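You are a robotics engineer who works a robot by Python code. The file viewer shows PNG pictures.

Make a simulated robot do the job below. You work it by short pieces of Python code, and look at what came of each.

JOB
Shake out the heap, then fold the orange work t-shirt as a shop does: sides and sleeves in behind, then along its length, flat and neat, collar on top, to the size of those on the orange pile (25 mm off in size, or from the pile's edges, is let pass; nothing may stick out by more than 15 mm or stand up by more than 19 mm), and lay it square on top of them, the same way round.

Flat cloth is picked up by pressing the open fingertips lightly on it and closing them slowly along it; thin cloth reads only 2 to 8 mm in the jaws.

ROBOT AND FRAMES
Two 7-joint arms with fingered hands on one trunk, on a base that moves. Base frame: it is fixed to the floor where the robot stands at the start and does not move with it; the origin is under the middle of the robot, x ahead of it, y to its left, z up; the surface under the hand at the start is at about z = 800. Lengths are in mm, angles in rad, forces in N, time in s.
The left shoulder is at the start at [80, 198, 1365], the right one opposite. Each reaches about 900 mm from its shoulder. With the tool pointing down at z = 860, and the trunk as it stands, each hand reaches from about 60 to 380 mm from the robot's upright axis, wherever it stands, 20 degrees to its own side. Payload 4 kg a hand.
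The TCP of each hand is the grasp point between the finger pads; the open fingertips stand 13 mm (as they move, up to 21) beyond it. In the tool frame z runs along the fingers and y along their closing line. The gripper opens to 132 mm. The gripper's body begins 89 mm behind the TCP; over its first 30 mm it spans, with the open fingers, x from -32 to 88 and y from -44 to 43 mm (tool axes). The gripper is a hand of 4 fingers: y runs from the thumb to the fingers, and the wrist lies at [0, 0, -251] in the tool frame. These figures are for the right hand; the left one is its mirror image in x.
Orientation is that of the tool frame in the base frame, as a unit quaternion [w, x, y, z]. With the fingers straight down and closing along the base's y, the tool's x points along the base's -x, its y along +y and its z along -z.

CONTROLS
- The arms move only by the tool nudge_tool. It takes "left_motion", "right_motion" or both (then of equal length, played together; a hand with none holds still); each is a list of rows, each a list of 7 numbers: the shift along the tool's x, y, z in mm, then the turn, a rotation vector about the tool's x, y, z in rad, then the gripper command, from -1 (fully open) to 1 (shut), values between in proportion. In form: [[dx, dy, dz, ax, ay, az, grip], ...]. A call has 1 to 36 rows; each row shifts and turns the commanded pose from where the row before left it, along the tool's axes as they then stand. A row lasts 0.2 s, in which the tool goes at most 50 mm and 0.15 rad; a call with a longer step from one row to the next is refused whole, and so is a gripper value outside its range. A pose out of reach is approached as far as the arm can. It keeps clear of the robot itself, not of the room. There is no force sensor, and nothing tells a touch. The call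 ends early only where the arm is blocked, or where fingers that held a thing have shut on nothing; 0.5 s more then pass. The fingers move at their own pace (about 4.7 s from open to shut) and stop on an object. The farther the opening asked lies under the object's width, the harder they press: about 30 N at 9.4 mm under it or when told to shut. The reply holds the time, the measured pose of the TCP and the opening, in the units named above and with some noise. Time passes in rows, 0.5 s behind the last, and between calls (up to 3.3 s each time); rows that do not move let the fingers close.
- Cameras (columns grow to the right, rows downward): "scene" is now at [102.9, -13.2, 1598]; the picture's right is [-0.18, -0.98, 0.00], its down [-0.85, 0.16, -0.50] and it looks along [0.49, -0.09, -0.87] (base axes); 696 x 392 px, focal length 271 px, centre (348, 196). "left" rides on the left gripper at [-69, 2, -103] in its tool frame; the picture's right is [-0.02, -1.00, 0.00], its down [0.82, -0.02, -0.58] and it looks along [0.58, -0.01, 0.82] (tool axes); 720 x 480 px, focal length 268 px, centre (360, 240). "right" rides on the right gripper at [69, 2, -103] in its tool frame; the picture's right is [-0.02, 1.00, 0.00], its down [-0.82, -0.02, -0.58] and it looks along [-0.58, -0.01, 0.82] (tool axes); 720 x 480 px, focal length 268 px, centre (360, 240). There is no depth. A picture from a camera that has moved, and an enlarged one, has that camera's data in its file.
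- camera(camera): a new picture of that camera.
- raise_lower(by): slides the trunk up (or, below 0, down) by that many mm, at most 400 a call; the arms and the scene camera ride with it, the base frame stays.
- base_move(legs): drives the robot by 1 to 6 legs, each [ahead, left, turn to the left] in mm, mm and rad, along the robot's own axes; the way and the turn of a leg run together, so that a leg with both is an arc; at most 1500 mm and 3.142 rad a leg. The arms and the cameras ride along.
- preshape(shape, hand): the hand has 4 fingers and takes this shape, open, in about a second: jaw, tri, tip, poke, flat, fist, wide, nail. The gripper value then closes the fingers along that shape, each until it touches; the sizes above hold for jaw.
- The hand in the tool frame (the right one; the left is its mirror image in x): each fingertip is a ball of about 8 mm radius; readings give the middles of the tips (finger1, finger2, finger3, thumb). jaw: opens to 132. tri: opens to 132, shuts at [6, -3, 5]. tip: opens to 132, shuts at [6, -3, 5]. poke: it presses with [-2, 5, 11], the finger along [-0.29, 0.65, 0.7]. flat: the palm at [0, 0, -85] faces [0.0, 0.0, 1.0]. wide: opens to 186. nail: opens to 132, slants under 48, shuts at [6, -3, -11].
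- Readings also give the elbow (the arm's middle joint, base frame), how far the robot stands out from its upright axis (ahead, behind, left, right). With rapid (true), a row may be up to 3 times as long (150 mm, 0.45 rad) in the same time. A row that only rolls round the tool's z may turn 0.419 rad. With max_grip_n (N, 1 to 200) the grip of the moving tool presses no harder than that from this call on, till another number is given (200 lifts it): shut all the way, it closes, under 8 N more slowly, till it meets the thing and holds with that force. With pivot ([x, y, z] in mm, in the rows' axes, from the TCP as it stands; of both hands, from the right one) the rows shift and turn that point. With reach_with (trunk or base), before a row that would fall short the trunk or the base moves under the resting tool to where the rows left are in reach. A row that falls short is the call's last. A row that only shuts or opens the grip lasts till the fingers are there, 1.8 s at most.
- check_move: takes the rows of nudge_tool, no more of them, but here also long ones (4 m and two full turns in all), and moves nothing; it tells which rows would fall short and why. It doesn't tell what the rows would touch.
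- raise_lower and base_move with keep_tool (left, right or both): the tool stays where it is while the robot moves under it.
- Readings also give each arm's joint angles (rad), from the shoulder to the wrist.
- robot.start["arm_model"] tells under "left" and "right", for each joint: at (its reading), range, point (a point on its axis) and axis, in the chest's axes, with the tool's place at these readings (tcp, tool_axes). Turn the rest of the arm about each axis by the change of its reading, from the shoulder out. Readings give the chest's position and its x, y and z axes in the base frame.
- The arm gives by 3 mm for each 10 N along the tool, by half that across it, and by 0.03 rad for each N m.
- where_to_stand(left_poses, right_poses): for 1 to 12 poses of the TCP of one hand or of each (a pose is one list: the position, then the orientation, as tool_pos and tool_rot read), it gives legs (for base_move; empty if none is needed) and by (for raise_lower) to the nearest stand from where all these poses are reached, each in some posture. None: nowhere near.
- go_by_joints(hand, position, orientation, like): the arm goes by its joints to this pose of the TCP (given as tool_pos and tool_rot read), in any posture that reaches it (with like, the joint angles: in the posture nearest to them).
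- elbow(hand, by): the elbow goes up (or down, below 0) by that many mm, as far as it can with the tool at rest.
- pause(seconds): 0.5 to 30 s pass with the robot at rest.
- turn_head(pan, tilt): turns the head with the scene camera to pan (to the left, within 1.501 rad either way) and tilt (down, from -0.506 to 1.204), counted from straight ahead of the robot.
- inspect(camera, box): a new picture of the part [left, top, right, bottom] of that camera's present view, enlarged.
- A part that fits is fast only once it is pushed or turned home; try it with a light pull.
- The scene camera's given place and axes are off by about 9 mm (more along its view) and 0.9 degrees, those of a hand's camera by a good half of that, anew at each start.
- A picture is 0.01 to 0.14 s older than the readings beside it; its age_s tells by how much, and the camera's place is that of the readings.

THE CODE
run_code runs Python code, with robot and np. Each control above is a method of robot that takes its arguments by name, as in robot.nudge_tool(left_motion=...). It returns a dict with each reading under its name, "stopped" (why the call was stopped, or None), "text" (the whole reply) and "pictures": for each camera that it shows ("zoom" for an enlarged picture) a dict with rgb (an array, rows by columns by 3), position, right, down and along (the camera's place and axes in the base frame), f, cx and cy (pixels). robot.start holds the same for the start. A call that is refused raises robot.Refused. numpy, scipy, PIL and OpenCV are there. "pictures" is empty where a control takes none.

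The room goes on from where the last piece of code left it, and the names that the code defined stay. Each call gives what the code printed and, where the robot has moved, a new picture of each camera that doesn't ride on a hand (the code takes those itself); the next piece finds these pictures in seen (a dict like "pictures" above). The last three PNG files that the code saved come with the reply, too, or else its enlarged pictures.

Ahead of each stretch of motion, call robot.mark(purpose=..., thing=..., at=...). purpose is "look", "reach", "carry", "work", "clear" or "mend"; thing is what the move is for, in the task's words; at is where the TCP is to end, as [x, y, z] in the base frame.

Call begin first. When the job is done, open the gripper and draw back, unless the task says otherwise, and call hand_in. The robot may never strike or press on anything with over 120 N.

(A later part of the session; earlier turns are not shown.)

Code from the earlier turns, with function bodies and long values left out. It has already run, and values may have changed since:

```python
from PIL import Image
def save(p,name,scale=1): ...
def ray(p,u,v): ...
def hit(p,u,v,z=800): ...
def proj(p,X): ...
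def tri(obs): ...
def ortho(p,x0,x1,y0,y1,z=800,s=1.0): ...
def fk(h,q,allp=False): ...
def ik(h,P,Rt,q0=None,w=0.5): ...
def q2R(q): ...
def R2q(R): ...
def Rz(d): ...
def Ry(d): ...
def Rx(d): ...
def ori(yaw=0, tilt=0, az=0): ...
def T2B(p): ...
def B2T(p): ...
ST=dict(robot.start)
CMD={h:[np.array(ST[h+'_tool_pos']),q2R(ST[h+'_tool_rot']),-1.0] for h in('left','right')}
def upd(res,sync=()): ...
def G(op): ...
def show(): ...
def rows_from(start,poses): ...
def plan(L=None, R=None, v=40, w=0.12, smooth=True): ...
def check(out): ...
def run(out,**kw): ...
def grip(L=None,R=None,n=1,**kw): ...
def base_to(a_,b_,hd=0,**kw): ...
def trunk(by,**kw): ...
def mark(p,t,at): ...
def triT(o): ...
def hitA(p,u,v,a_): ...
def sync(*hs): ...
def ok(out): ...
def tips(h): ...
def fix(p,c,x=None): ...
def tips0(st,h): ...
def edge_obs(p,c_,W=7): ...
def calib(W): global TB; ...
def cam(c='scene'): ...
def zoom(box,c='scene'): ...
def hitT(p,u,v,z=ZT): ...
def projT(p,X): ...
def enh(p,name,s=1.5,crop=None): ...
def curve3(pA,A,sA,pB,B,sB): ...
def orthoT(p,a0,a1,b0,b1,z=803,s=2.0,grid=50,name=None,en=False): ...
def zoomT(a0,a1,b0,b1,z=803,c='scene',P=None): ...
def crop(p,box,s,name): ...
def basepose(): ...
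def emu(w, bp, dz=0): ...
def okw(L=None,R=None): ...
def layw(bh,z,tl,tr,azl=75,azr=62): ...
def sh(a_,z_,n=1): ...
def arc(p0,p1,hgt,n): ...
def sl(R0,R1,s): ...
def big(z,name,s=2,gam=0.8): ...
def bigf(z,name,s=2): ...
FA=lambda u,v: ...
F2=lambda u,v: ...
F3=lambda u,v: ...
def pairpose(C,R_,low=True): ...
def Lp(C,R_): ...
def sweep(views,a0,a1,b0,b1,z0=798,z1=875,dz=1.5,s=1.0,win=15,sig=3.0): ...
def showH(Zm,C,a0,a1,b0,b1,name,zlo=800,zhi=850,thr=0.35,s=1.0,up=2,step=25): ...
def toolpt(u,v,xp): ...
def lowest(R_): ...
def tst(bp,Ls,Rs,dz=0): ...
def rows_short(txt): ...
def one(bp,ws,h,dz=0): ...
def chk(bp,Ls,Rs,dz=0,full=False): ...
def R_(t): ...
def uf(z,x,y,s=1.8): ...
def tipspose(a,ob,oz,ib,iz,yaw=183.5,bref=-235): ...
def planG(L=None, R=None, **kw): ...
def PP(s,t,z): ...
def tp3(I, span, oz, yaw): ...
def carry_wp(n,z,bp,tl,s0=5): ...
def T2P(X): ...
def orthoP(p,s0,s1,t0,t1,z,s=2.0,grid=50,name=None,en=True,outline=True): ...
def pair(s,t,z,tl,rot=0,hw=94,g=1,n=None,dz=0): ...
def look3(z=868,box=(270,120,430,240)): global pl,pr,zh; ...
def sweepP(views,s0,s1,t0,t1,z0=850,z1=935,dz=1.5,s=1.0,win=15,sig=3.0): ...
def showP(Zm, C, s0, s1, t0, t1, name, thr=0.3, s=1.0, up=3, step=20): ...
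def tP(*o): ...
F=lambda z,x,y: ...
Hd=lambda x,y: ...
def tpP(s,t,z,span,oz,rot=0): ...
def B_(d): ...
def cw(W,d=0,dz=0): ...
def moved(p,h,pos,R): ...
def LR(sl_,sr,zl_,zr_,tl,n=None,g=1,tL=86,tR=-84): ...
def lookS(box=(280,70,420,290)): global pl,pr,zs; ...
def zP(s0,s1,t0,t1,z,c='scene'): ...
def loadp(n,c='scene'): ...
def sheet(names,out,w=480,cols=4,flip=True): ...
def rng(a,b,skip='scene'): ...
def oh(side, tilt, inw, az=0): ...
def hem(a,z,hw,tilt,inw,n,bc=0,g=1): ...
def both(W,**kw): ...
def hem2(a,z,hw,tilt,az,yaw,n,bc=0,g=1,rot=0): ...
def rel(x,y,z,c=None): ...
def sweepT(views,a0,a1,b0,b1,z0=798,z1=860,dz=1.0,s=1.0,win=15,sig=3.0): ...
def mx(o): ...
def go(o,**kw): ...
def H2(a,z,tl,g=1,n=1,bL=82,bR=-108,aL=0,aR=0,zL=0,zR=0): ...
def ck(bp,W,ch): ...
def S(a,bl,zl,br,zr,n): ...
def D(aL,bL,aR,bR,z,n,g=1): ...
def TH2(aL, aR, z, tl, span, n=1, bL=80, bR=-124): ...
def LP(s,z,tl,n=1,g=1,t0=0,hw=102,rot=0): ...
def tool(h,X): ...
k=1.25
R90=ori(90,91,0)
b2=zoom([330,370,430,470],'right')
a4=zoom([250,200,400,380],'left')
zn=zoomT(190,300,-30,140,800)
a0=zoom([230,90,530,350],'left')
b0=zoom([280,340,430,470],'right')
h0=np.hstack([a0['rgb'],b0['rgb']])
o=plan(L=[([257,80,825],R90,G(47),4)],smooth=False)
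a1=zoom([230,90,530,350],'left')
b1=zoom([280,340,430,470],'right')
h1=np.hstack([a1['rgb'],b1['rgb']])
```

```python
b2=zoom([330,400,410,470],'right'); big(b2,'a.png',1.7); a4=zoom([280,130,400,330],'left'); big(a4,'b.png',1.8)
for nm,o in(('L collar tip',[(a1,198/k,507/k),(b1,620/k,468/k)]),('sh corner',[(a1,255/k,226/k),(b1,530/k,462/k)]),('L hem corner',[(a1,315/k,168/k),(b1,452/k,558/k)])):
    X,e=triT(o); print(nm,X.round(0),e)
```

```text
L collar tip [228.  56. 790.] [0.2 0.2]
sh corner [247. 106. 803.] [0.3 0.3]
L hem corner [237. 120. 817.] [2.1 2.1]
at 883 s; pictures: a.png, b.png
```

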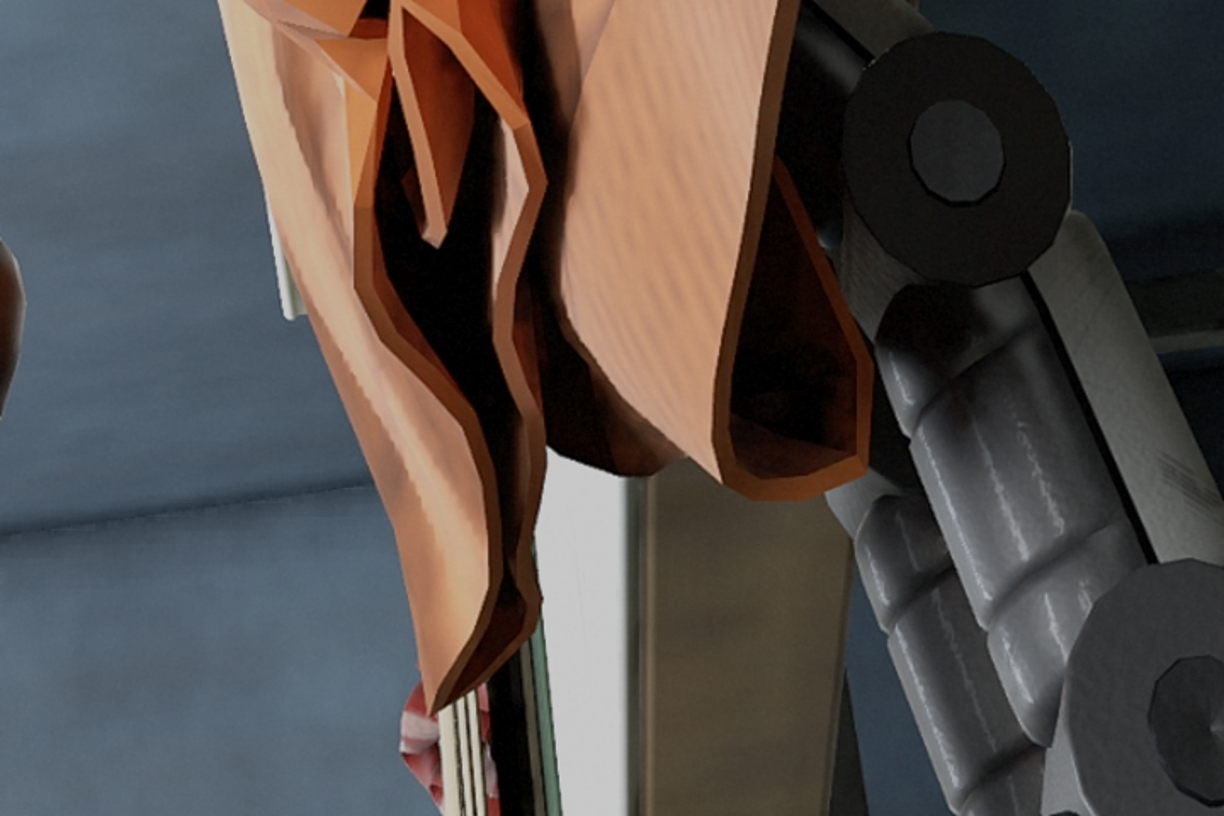

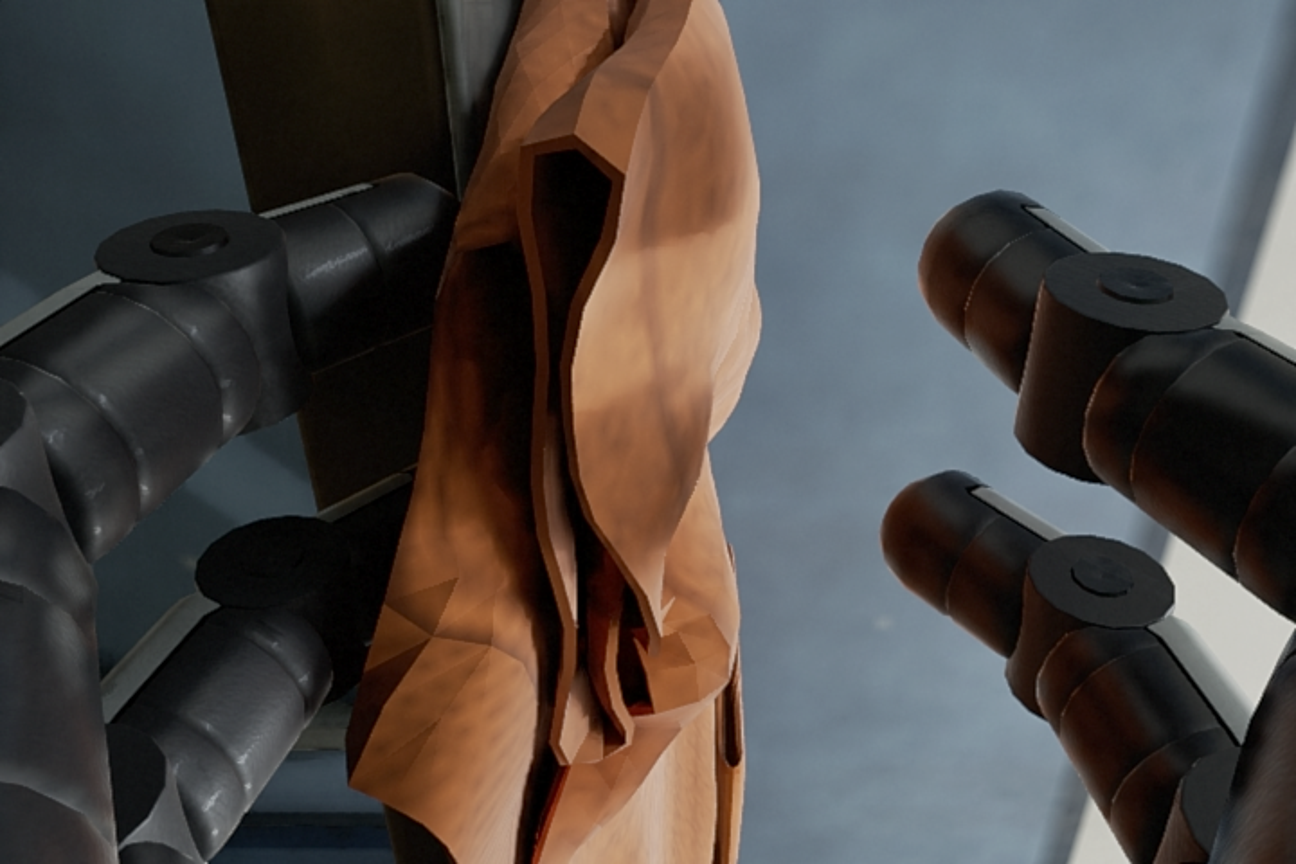

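```python
o=planG(L=[([257.5,80,808],R90,G(9),8),([257.5,80,807.5],R90,1,2),([257.5,80,807.5],R90,1,1)],smooth=False); go(o)
a1=zoom([250,110,490,330],'left'); b1=zoom([280,340,430,470],'right'); h1=np.hstack([a1['rgb'],b1['rgb']])
mark('carry','folded t-shirt',PP(225,102,955))
kw=dict(bL=80,bR=-122,aL=2,aR=-2)
go(both([H2(260,835,80,1,3,**kw),H2(280,885,64,1,4,**kw)]))
a2=zoom([250,110,490,330],'left'); b2=zoom([280,340,430,470],'right')
Image.fromarray(np.vstack([h1,np.hstack([a2['rgb'],b2['rgb']])]).astype('uint8')).resize((1800,1200)).save('h.png')
zn=zoomT(215,350,-170,130,880); big(zn,'z.png',1.8)
```

```text
t 885.2 stopped None base T [-116.28  -20.8 ] hdg -0.2 chest z 1332.3
left T [257.87  80.28 808.2 ] cmd [257.5  80.  807.5] z [ 1.   -0.    0.02] y [ 0.02  0.   -1.  ] open 13.6 q [-1.176, -0.426, -0.079, 1.431, 0.869, 1.508, 1.815] elb [ -79.54  286.85 1015.  ]
right T [ 253.86 -121.98  807.7 ] cmd [ 254. -122.  808.] z [ 0.99  0.   -0.11] y [-0.11  0.   -0.99] open 11.2 q [-1.199, -0.508, -0.049, 1.583, 1.066, 1.415, 1.709] elb [ -84.25 -348.61 1024.  ]
t 887.1 stopped None base T [-116.28  -20.8 ] hdg -0.2 chest z 1332.3
left T [282.16  79.91 885.7 ] cmd [282.  80. 885.] z [ 0.9   0.   -0.44] y [-0.44  0.   -0.9 ] open 11.5 q [-0.826, -0.768, 0.237, 2.046, 1.84, 1.038, 0.967] elb [-148.74  302.82 1048.  ]
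right T [ 278.43 -121.93  885.4 ] cmd [ 278. -122.  885.] z [ 0.9  -0.   -0.44] y [-0.44  0.   -0.9 ] open 10.8 q [-0.841, -0.761, 0.211, 2.066, 1.834, 1.056, 0.97] elb [-148.48 -346.79 1049.  ]
at 889 s; pictures: scene, h.png, z.png
```

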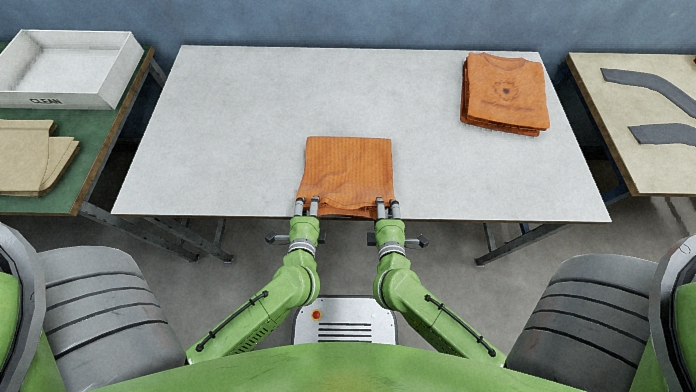

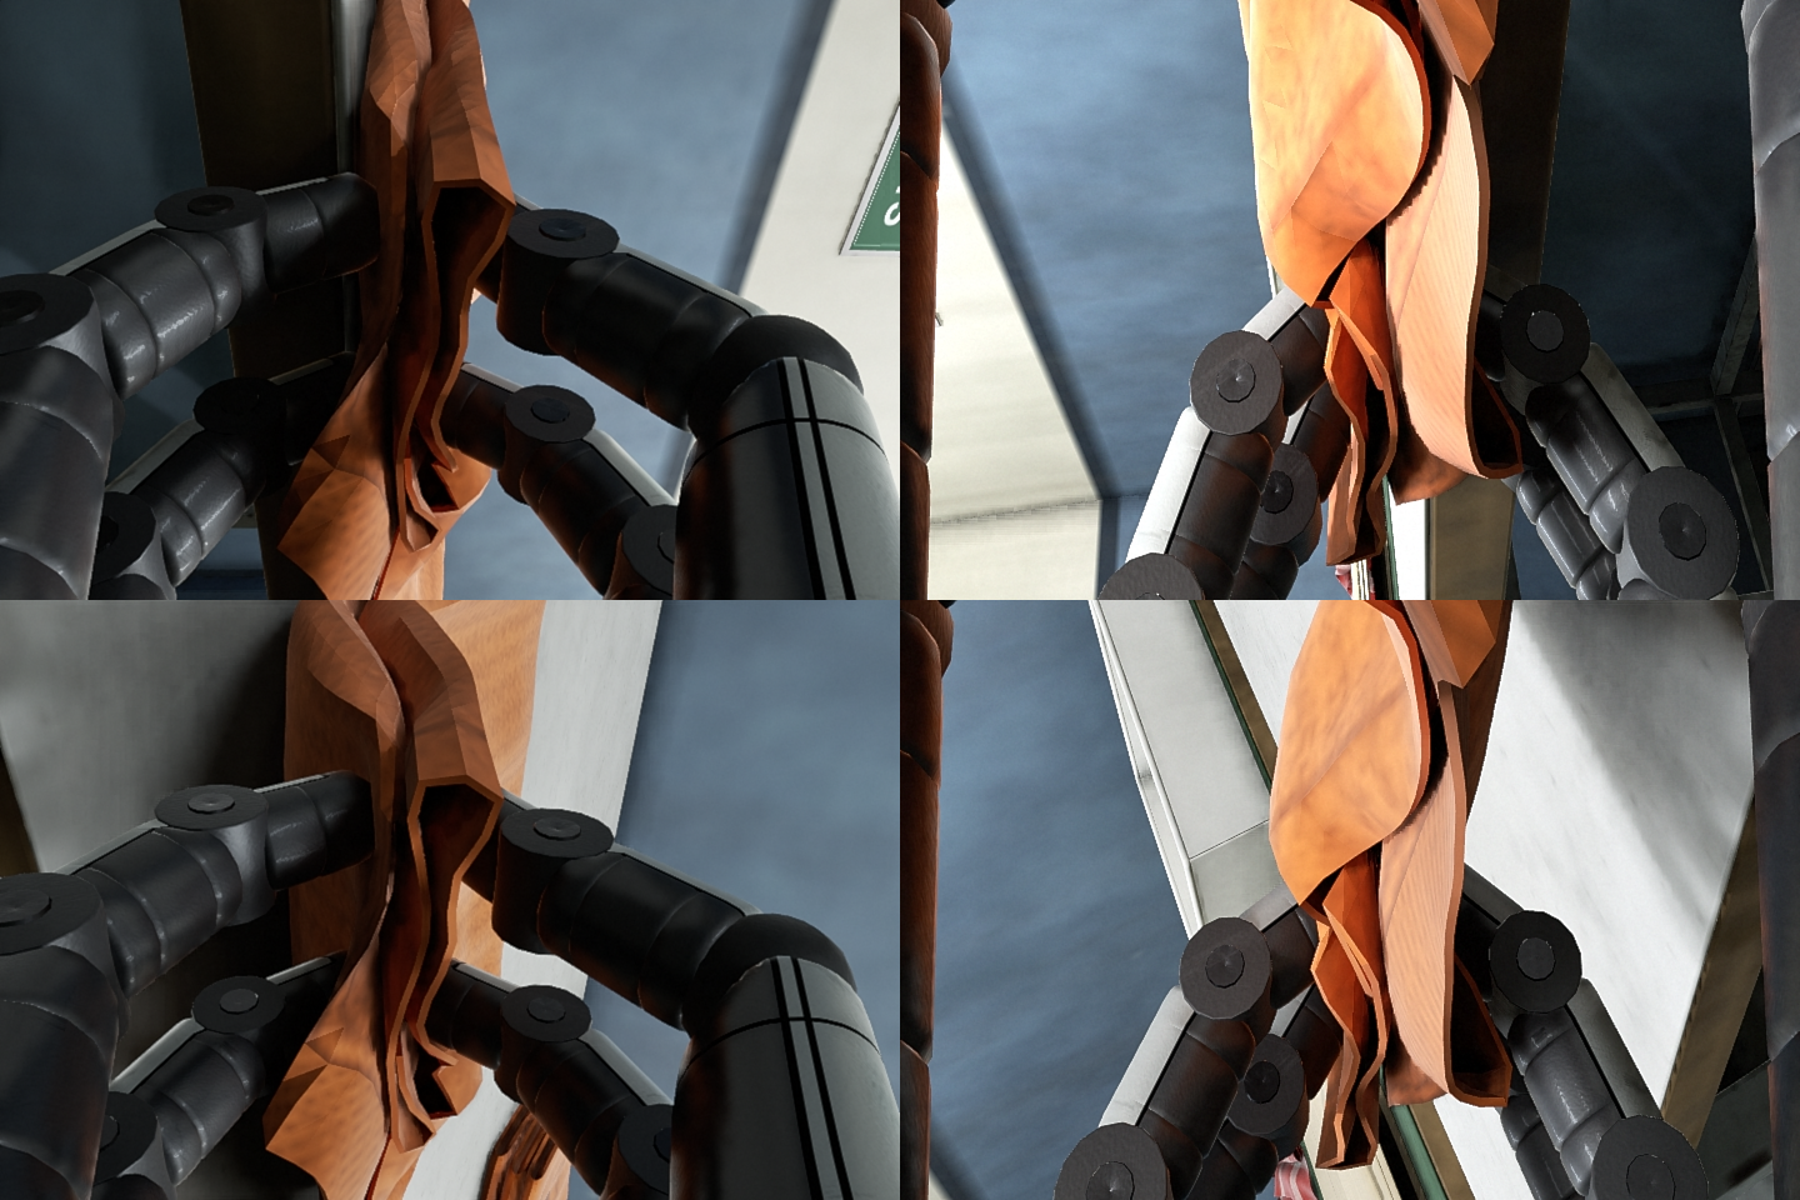

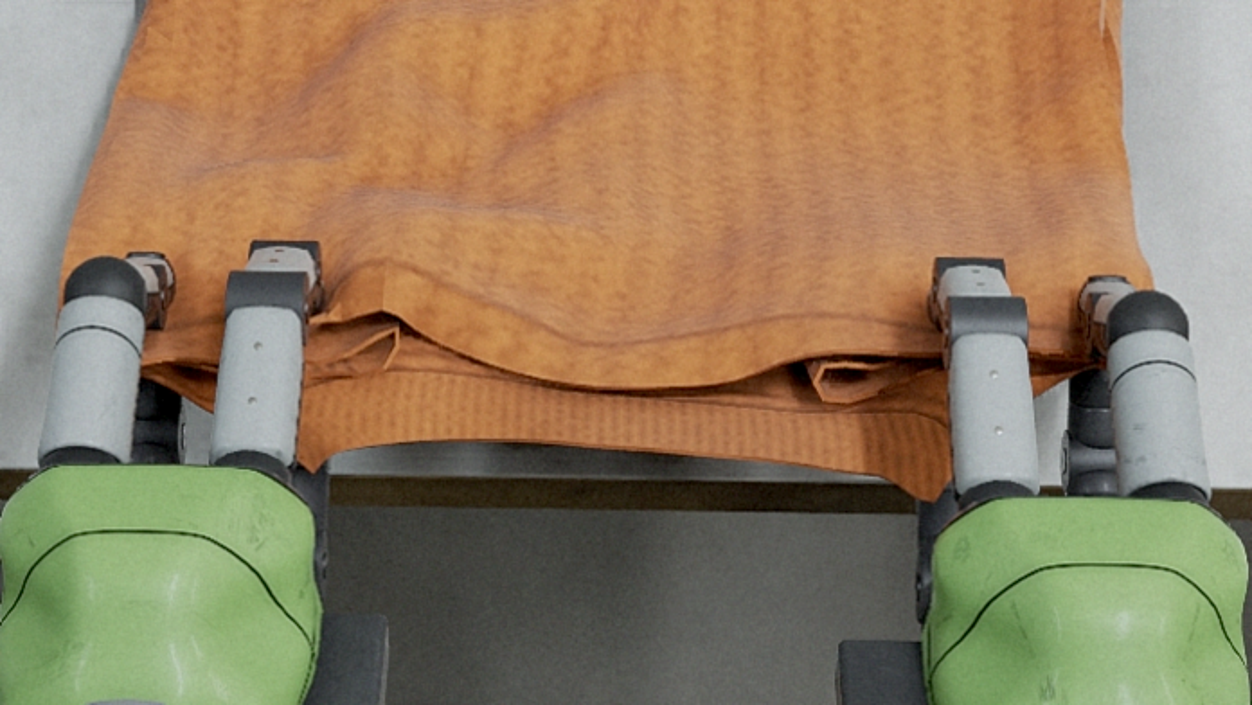

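```python
kw=dict(bL=80,bR=-122)
W=[H2(345,975,48,1,4,**kw),H2(420,1060,35,1,4,**kw),H2(475,1115,27,1,4,**kw),H2(490,1148,24,1,3,**kw)]
o=both(W); print(ok(o),mx(o))
if go(o):
    trunk(48); show()
pl=cam('left'); pr=cam('right')
Image.fromarray(np.hstack([pl['rgb'],pr['rgb']]).astype('uint8')).save('h.png')
z=zoom([270,70,430,230]); big(z,'z.png',1.8)
```

```text
(True, '') {'left': (28, np.float64(0.07)), 'right': (28, np.float64(0.07))}
t 893.2 stopped None base T [-116.28  -20.8 ] hdg -0.2 chest z 1332.3
left T [ 490.77   80.14 1149.5 ] cmd [ 490.   80. 1148.] z [ 0.41  0.   -0.91] y [-0.91 -0.   -0.41] open 10.5 q [-0.227, 0.138, 1.314, 0.941, 1.977, 2.599, -0.894] elb [ 155.69  133.11 1182.  ]
right T [ 490.17 -121.87 1147.9 ] cmd [ 490. -122. 1148.] z [ 0.41  0.   -0.91] y [-0.91 -0.   -0.41] open 10.5 q [-0.225, 0.141, 1.293, 0.963, 1.965, 2.618, -0.911] elb [ 156.49 -173.98 1179.  ]
t 894.5 stopped None base T [-116.37  -20.83] hdg -0.2 chest z 1378.3
left T [ 491.37   79.93 1196.2 ] cmd [ 491.37   79.93 1196.2 ] z [ 0.41 -0.   -0.91] y [-0.91 -0.   -0.41] open 10.5 q [-0.227, 0.141, 1.316, 0.932, 1.977, 2.601, -0.895] elb [ 155.69  133.11 1229.  ]
right T [ 491.   -122.43 1195.4 ] cmd [ 491.   -122.43 1195.4 ] z [ 0.41  0.   -0.91] y [-0.91 -0.   -0.41] open 10.5 q [-0.223, 0.147, 1.293, 0.958, 1.962, 2.621, -0.916] elb [ 157.76 -174.59 1226.  ]
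at 895 s; pictures: scene, h.png, z.png
```

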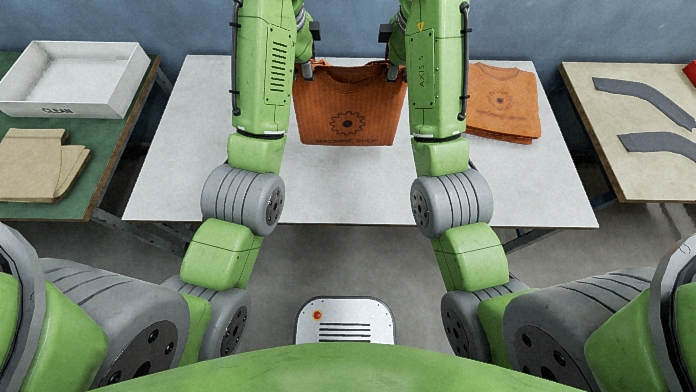

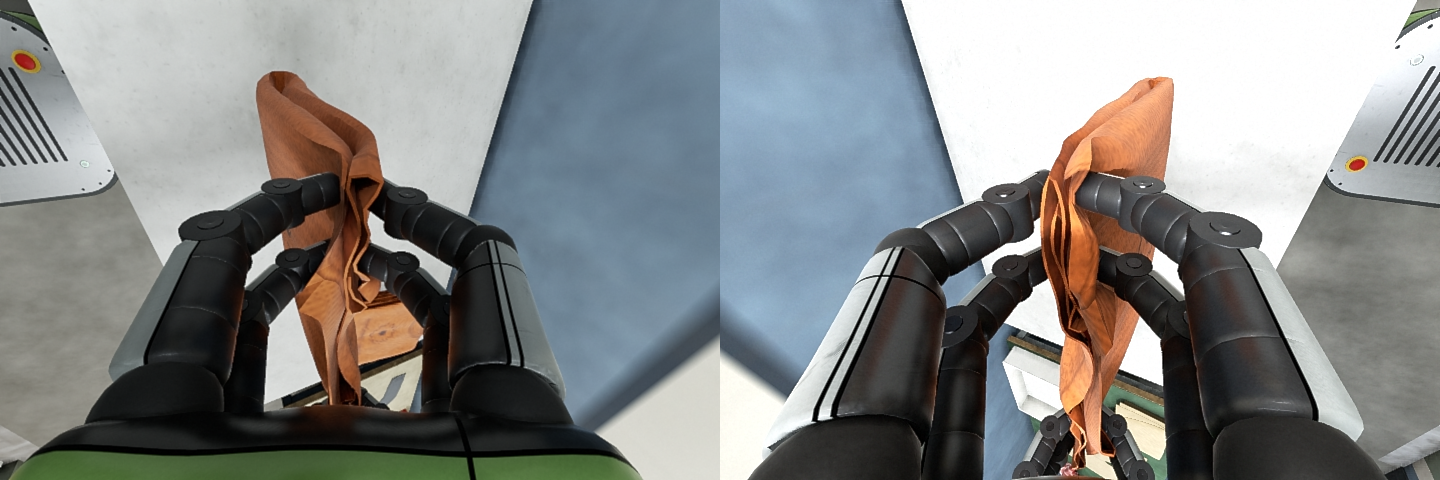

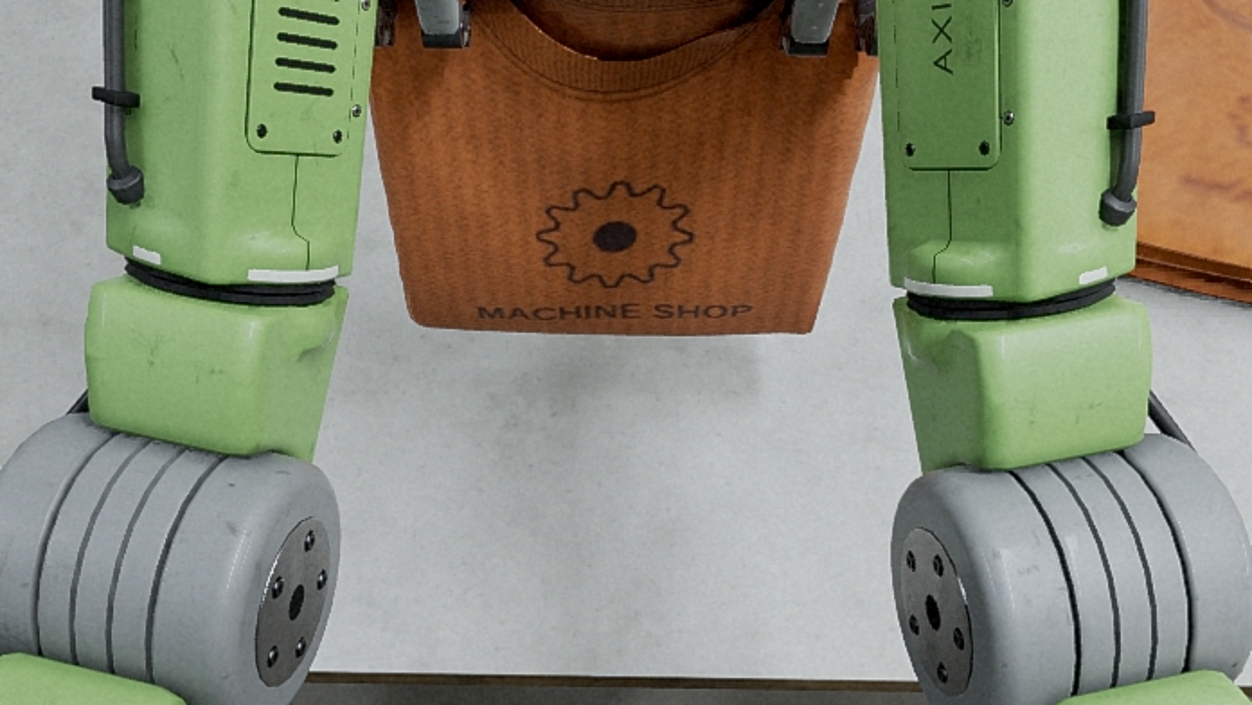

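```python
print(triT([(z,412/1.8,322/1.8),(pl,264,75)]),triT([(z,812/1.8,333/1.8),(pr,451,79)]))
bp=np.r_[PP(-378,0,0)[:2],-11]; print(bp)
for tl0 in(26,30,34):
    W=[LP(60,1196,tl0,hw=101),LP(5,1196,tl0,hw=101),LP(5,1160,tl0,hw=101),LP(60,1135,tl0-6,hw=101),LP(120,1085,12,hw=101),LP(170,1030,0,hw=101),LP(215,975,-12,hw=101),LP(240,935,-14,hw=101),LP(262,900,-10,hw=101),LP(330,905,12,hw=101)]
    for ch in(1378,1350): print(tl0,ch,chk(bp,[w[0] for w in W],[w[1] for w in W],dz=ch-1378)[:140])
```

```text
(array([498.  , 126.77, 911.96]), array([0.6, 0.6])) (array([ 500.2 , -156.52,  905.12]), array([0.7, 0.7]))
[ 240.44 -483.37  -11.  ]
26 1378 L[1, 2|joint 3, 6|43,0.00] R[1, 2|joint 3, 6|43,0.00] 
26 1350 L[1, 2, 3, 4|joint 3, 6|76,0.00] R[1, 2, 3, 4|joint 3, 6|76,0.00] 
30 1378 L[2|joint 3, 6|10,0.00] 
30 1350 L[1, 2|joint 3, 6|55,0.02] R[1, 2|joint 3, 6|55,0.02] 
34 1378 ok
34 1350 L[2|joint 3, 6|46,0.00] R[2|joint 3, 6|46,0.00]
at 895 s; pictures: scene
```

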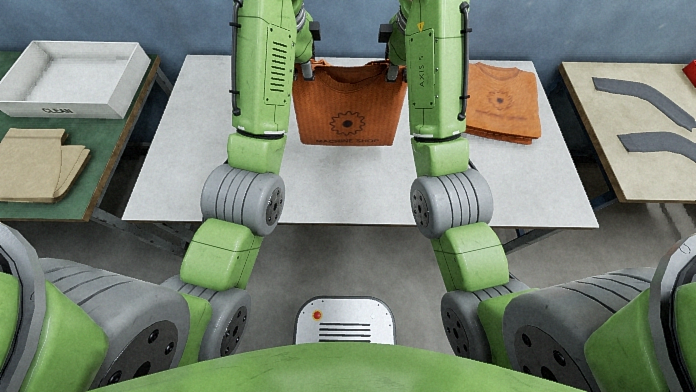

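```python
hd=basepose()[2]; Rq=ori(90+hd,33,hd)
o=plan(L=[(rel(395,101,1187),Rq,1,9)],R=[(rel(395,-101,1187),Rq,1,9)]); print(ok(o))
if go(o):
    c=PP(-384,-4,0); base_to(c[0],c[1],-11); show()
for h in('left','right'): CMD[h][2]=1; print(h,T2P(B2T(ST[h+'_tool_pos'])).round(1))
pl=cam('left'); pr=cam('right')
Image.fromarray(np.hstack([pl['rgb'],pr['rgb']]).astype('uint8')).save('h.png')
z=zoom([250,60,450,290]); big(z,'z.png',1.8)
Image.fromarray(np.hstack([orthoP(q,-80,370,-190,190,855,1.4) for q in(pl,pr)])).save('o.png')
```

```text
(True, '')
t 897.8 stopped None base T [-116.37  -20.83] hdg -0.2 chest z 1378.2
left T [ 278.03   79.3  1188.4 ] cmd [ 278.96   78.87 1187.  ] z [ 0.54  0.01 -0.84] y [-0.84  0.01 -0.54] open 10.1 q [-0.517, -0.918, 1.587, 1.88, 1.677, 2.709, -0.853] elb [ -34.78  177.5  1167.  ]
right T [ 277.53 -123.31 1188.2 ] cmd [ 278.3  -123.13 1187.  ] z [ 0.54  0.   -0.84] y [-0.84  0.   -0.54] open 10.5 q [-0.499, -0.909, 1.576, 1.89, 1.669, 2.735, -0.876] elb [ -33.48 -218.54 1165.  ]
t 901.8 stopped None base T [ 237.36 -494.81] hdg -10.8 chest z 1378.2
left T [ 644.81 -469.26 1188.1 ] cmd [ 644.81 -469.26 1188.1 ] z [ 0.53 -0.1  -0.84] y [-0.82  0.16 -0.54] open 10.1 q [-0.518, -0.918, 1.588, 1.876, 1.676, 2.71, -0.853] elb [ 355.13 -314.07 1167.  ]
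right T [ 607.15 -668.07 1187.7 ] cmd [ 607.15 -668.07 1187.7 ] z [ 0.53 -0.1  -0.84] y [-0.83  0.16 -0.54] open 10.5 q [-0.501, -0.909, 1.574, 1.89, 1.667, 2.733, -0.876] elb [ 282.9  -702.97 1165.  ]
left [  16.2   91.  1188.1]
right [  17.2 -111.3 1187.7]
at 903 s; pictures: scene, h.png, z.png, o.png
```

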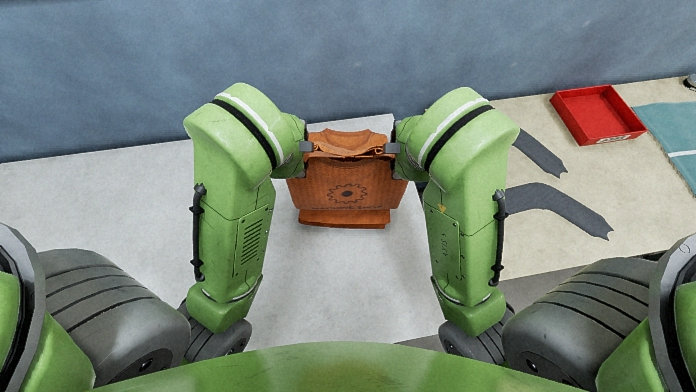

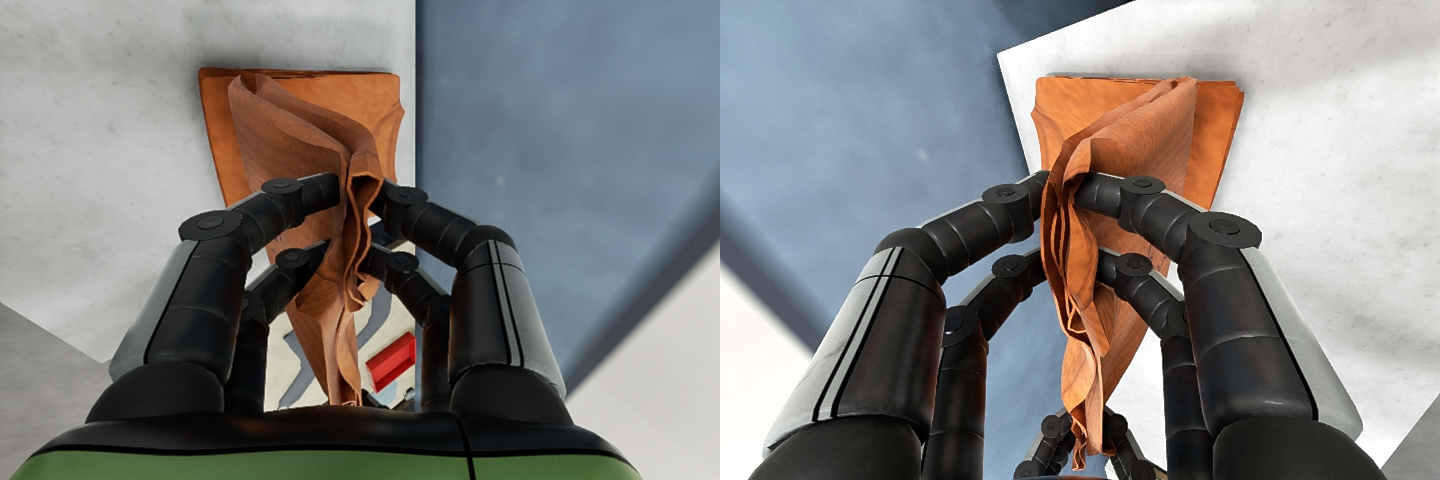

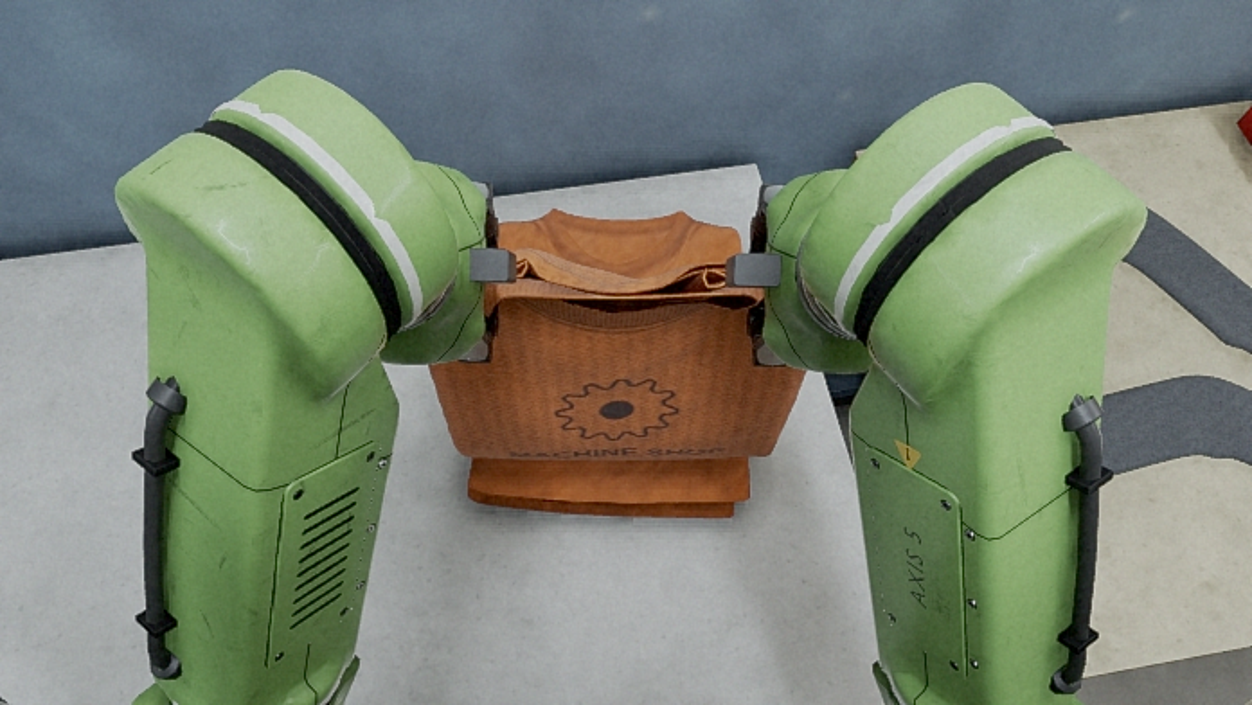

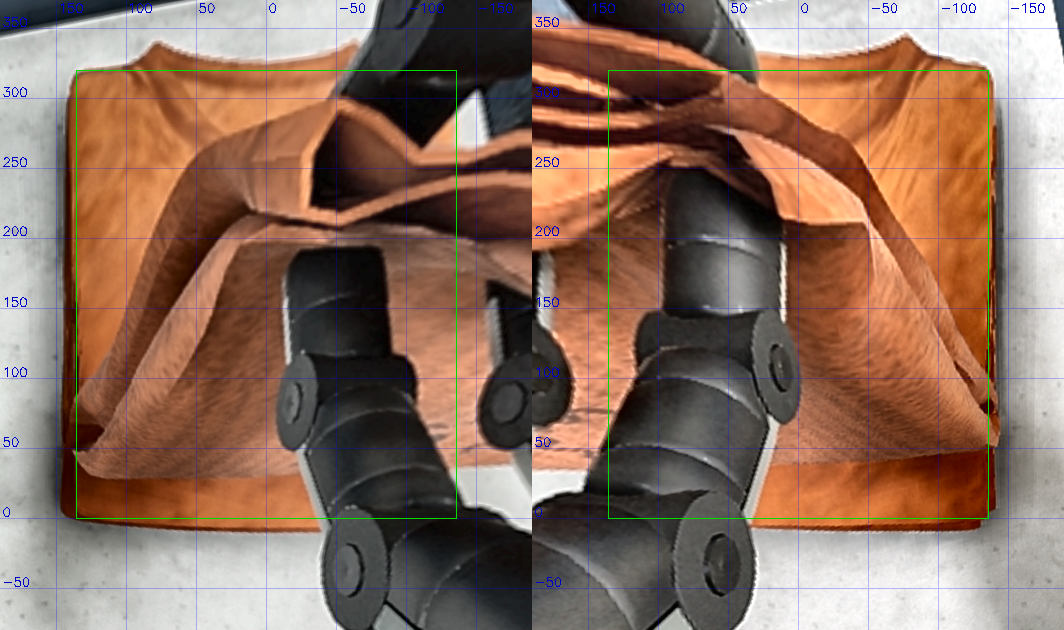

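```python
show()
pl=cam('left'); pr=cam('right'); z=zoom([280,170,420,240])
a1=zoom([190,55,280,125],'left'); b1=zoom([440,55,530,125],'right')
Image.fromarray(np.hstack([a1['rgb'],b1['rgb']]).astype('uint8')).save('h.png'); big(z,'z.png',1.8)
for h in('left','right'): print(h,T2P(B2T(ST[h+'_tool_pos'])).round(1),CMD[h][2])
```

```text
t 901.8 stopped None base T [ 237.36 -494.81] hdg -10.8 chest z 1378.2
left T [ 644.81 -469.26 1188.1 ] cmd [ 644.81 -469.26 1188.1 ] z [ 0.53 -0.1  -0.84] y [-0.82  0.16 -0.54] open 10.1 q [-0.518, -0.918, 1.588, 1.876, 1.676, 2.71, -0.853] elb [ 355.13 -314.07 1167.  ]
right T [ 607.15 -668.07 1187.7 ] cmd [ 607.15 -668.07 1187.7 ] z [ 0.53 -0.1  -0.84] y [-0.83  0.16 -0.54] open 10.5 q [-0.501, -0.909, 1.574, 1.89, 1.667, 2.733, -0.876] elb [ 282.9  -702.97 1165.  ]
left [  16.2   91.  1188.1] 1
right [  17.2 -111.3 1187.7] 1
at 903 s; pictures: h.png, z.png
```

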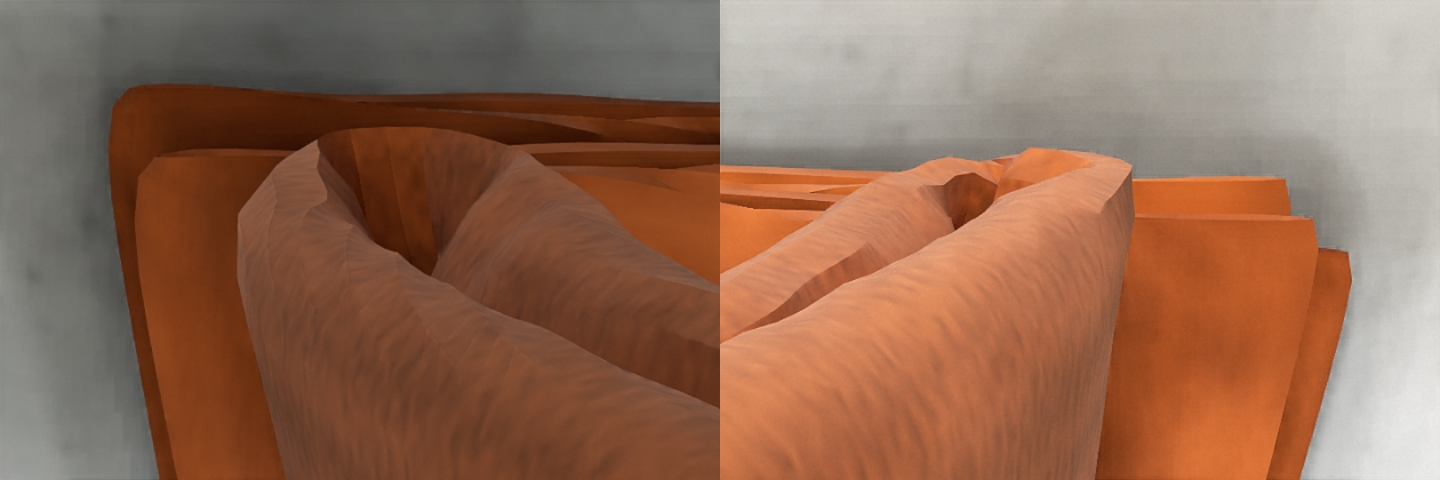

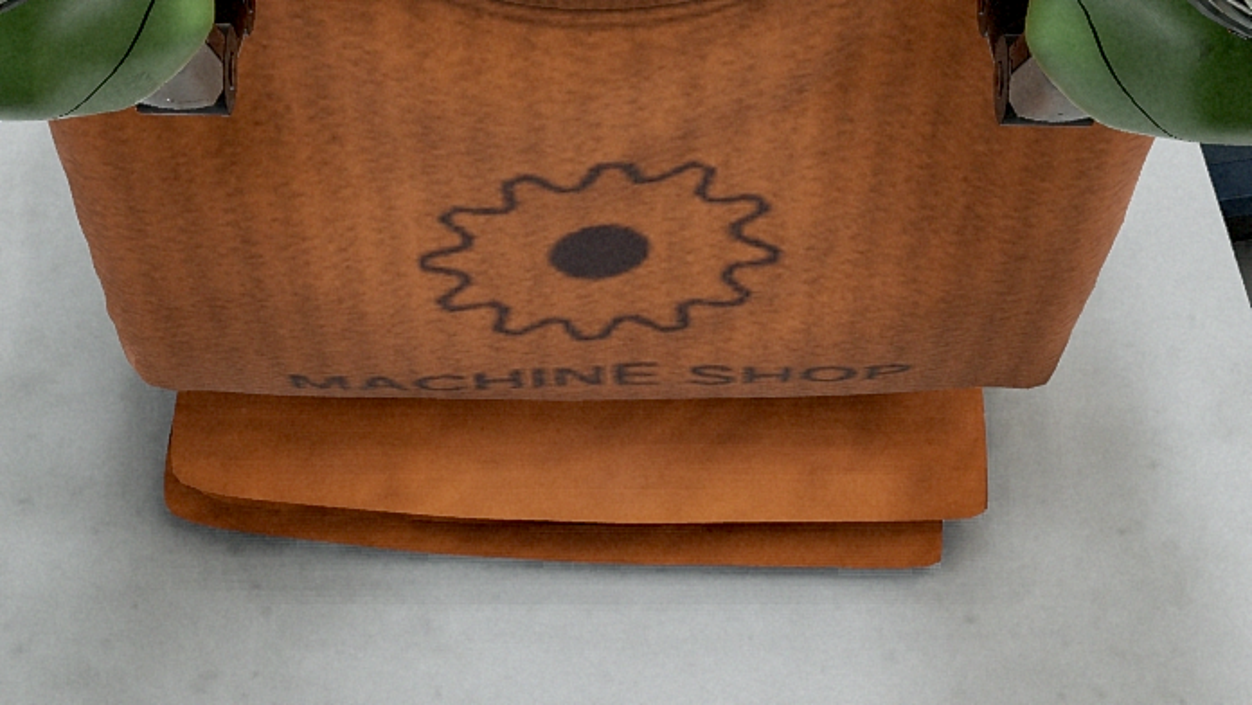

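```python
k=1.8
print('L',tP((z,135/k,368/k),(a1,280,162)),'R',tP((z,1047/k,383/k),(b1,412,166)))
print('pile L',tP((z,176/k,476/k),(a1,150,162)),'R',tP((z,985/k,512/k),(b1,590,221)))
for nm,q,pts in(('L',a1,[(320,142),(400,128),(520,148)]),('R',b1,[(412,166),(310,148),(230,158)])):
    print(nm,[T2P(hitT(q,u,v,895)).round(0) for u,v in pts])
```

```text
L (array([ 19., 138., 912.]), array([0.2, 0.2])) R (array([  23., -146.,  906.]), array([0., 0.]))
pile L (array([  7., 134., 848.]), array([0.5, 0.5])) R (array([   1., -134.,  849.]), array([0.3, 0.3]))
L [array([ 28., 140., 895.]), array([ 42., 142., 895.]), array([ 61., 139., 895.])]
R [array([  25., -145.,  895.]), array([  42., -147.,  895.]), array([  55., -146.,  895.])]
at 903 s; pictures: none, as the robot has not moved
```

```python
kw=dict(hw=101,t0=-5.5)
W=[LP(-28,1176,38,3,**kw),LP(-32,1158,37,3,**kw),LP(-32,1158,37,2,**kw),LP(10,1147,33,4,**kw),LP(68,1115,25,4,**kw),LP(130,1070,11,4,**kw)]
o=both(W); print(ok(o),mx(o))
if go(o):
    pl=cam('left'); pr=cam('right')
    Image.fromarray(np.hstack([pl['rgb'],pr['rgb']]).astype('uint8')).save('h.png')
    z=zoom([270,130,430,245]); big(z,'z.png',1.8)
    Image.fromarray(np.hstack([orthoP(q,-80,200,-190,190,865,1.3) for q in(pl,z,pr)])).save('o.png')
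```

```text
(True, '') {'left': (19, np.float64(0.061)), 'right': (19, np.float64(0.061))}
t 907.1 stopped None base T [ 237.36 -494.81] hdg -10.8 chest z 1381.7
left T [ 756.96 -485.62 1070.5 ] cmd [ 757.33 -486.56 1070.  ] z [ 0.19 -0.03 -0.98] y [-0.96  0.19 -0.19] open 10.5 q [-0.248, -0.281, 1.337, 1.14, 1.953, 2.684, -0.925] elb [ 462.82 -364.22 1169.  ]
right T [ 718.83 -684.28 1070.8 ] cmd [ 718.79 -684.85 1070.  ] z [ 0.19 -0.03 -0.98] y [-0.96  0.19 -0.19] open 10.1 q [-0.257, -0.251, 1.281, 1.19, 1.899, 2.749, -0.956] elb [ 403.9 -694.4 1164. ]
at 908 s; pictures: scene, h.png, z.png, o.png
```

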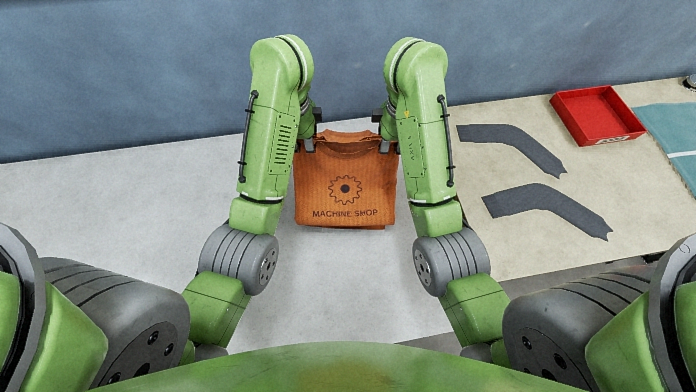

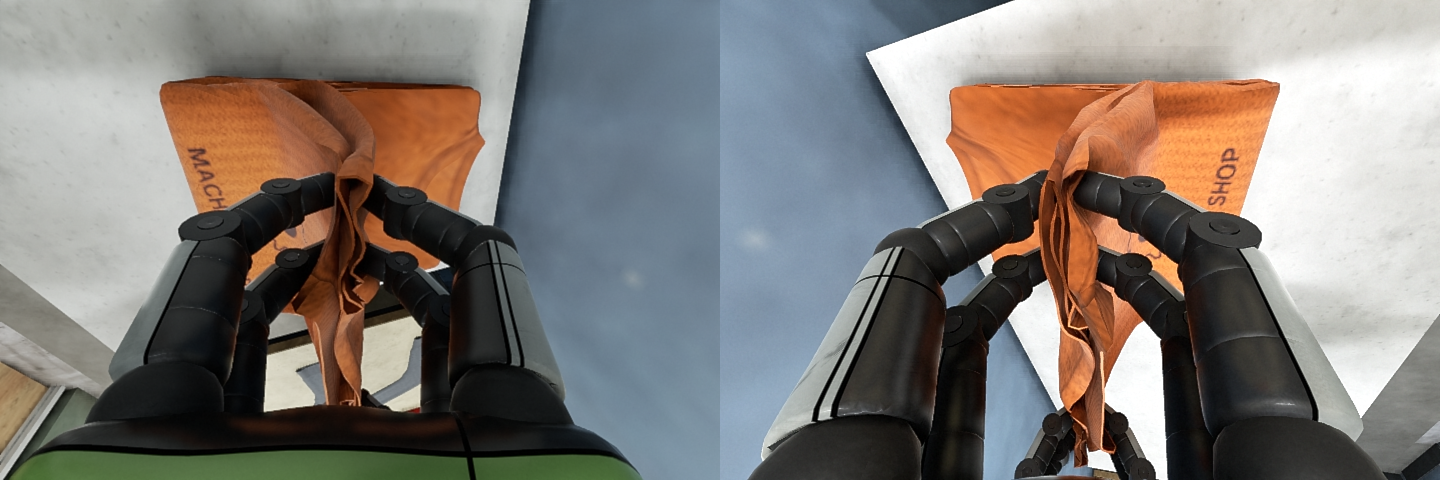

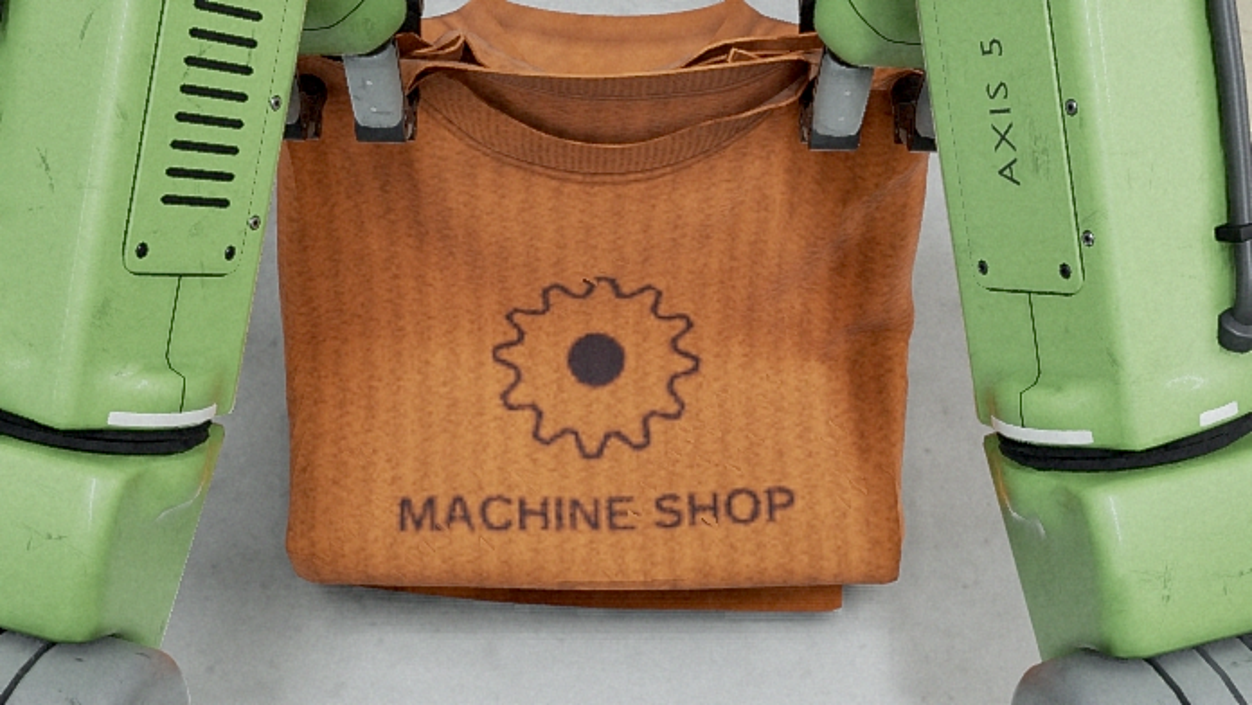

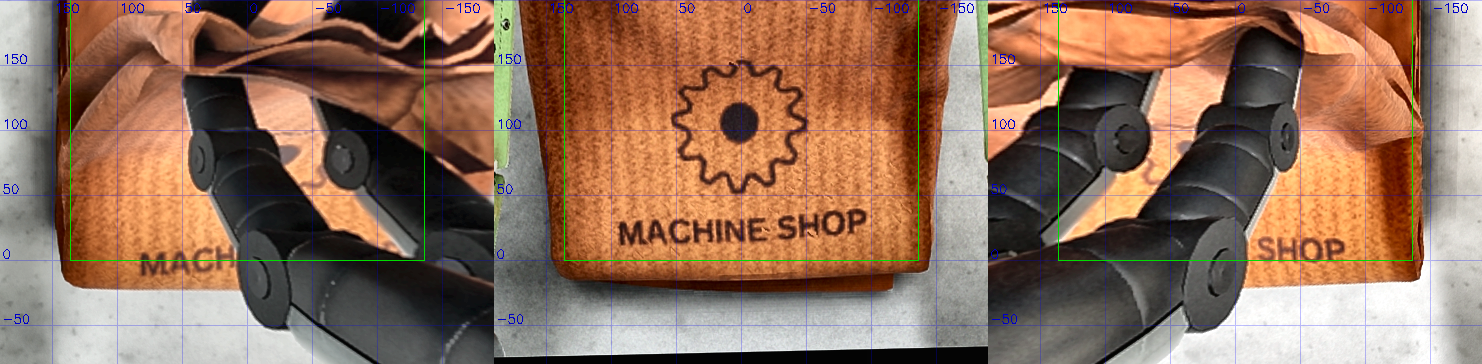

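```python
kw=dict(hw=101,t0=-4.5,rot=-0.6)
Wc=[LP(215,970,-6,**kw),LP(255,938,-12,**kw),LP(282,903,-13,**kw),LP(300,900,-10,**kw),LP(325,893,-3,**kw),LP(340,930,10,**kw)]
for ch in(1380,1340,1320,1300): print(ch,chk(basepose(),[w[0] for w in Wc],[w[1] for w in Wc],dz=ch-1381)[:140])
o=both([LP(180,1040,1,3,**kw),LP(213,1014,-6,3,**kw)]); print(ok(o)); go(o)
pl=cam('left'); pr=cam('right')
Image.fromarray(np.hstack([pl['rgb'],pr['rgb']]).astype('uint8')).save('h.png')
z=zoom([270,115,430,240]); big(z,'z.png',1.8)
Image.fromarray(np.hstack([orthoP(q,-80,200,-190,190,870,1.3) for q in(pl,z,pr)])).save('o.png')
```

```text
1380 L[3, 4, 5, 6|the arm is stretched|37,0.02] R[3, 4, 5, 6|the arm is stretched|34,0.02] 
1340 L[3, 4, 5|the arm is stretched|24,0.02] R[3, 4, 5|the arm is stretched|21,0.00] 
1320 L[3, 4, 5|the arm is stretched|18,0.00] R[3, 4, 5|the arm is stretched|15,0.00] 
1300 L[3, 4, 5|the arm is stretched|12,0.00] R[3, 4, 5|the arm is stretched|10,0.00] 
(True, '')
t 910.0 stopped None base T [ 237.36 -494.81] hdg -10.8 chest z 1385.5
left T [ 841.06 -501.45 1013.  ] cmd [ 840.04 -501.62 1014.  ] z [-0.1   0.02 -0.99] y [-0.97  0.2   0.1 ] open 10.8 q [-0.178, 0.412, 0.841, 0.604, 2.122, 2.562, -0.867] elb [ 579.15 -399.68 1214.  ]
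right T [ 799.8  -698.13 1014.3 ] cmd [ 799.42 -699.5  1014.  ] z [-0.1   0.02 -1.  ] y [-0.98  0.2   0.1 ] open 10.1 q [-0.185, 0.407, 0.78, 0.712, 2.063, 2.648, -0.895] elb [ 519.48 -703.62 1202.  ]
at 910 s; pictures: scene, h.png, z.png, o.png
```

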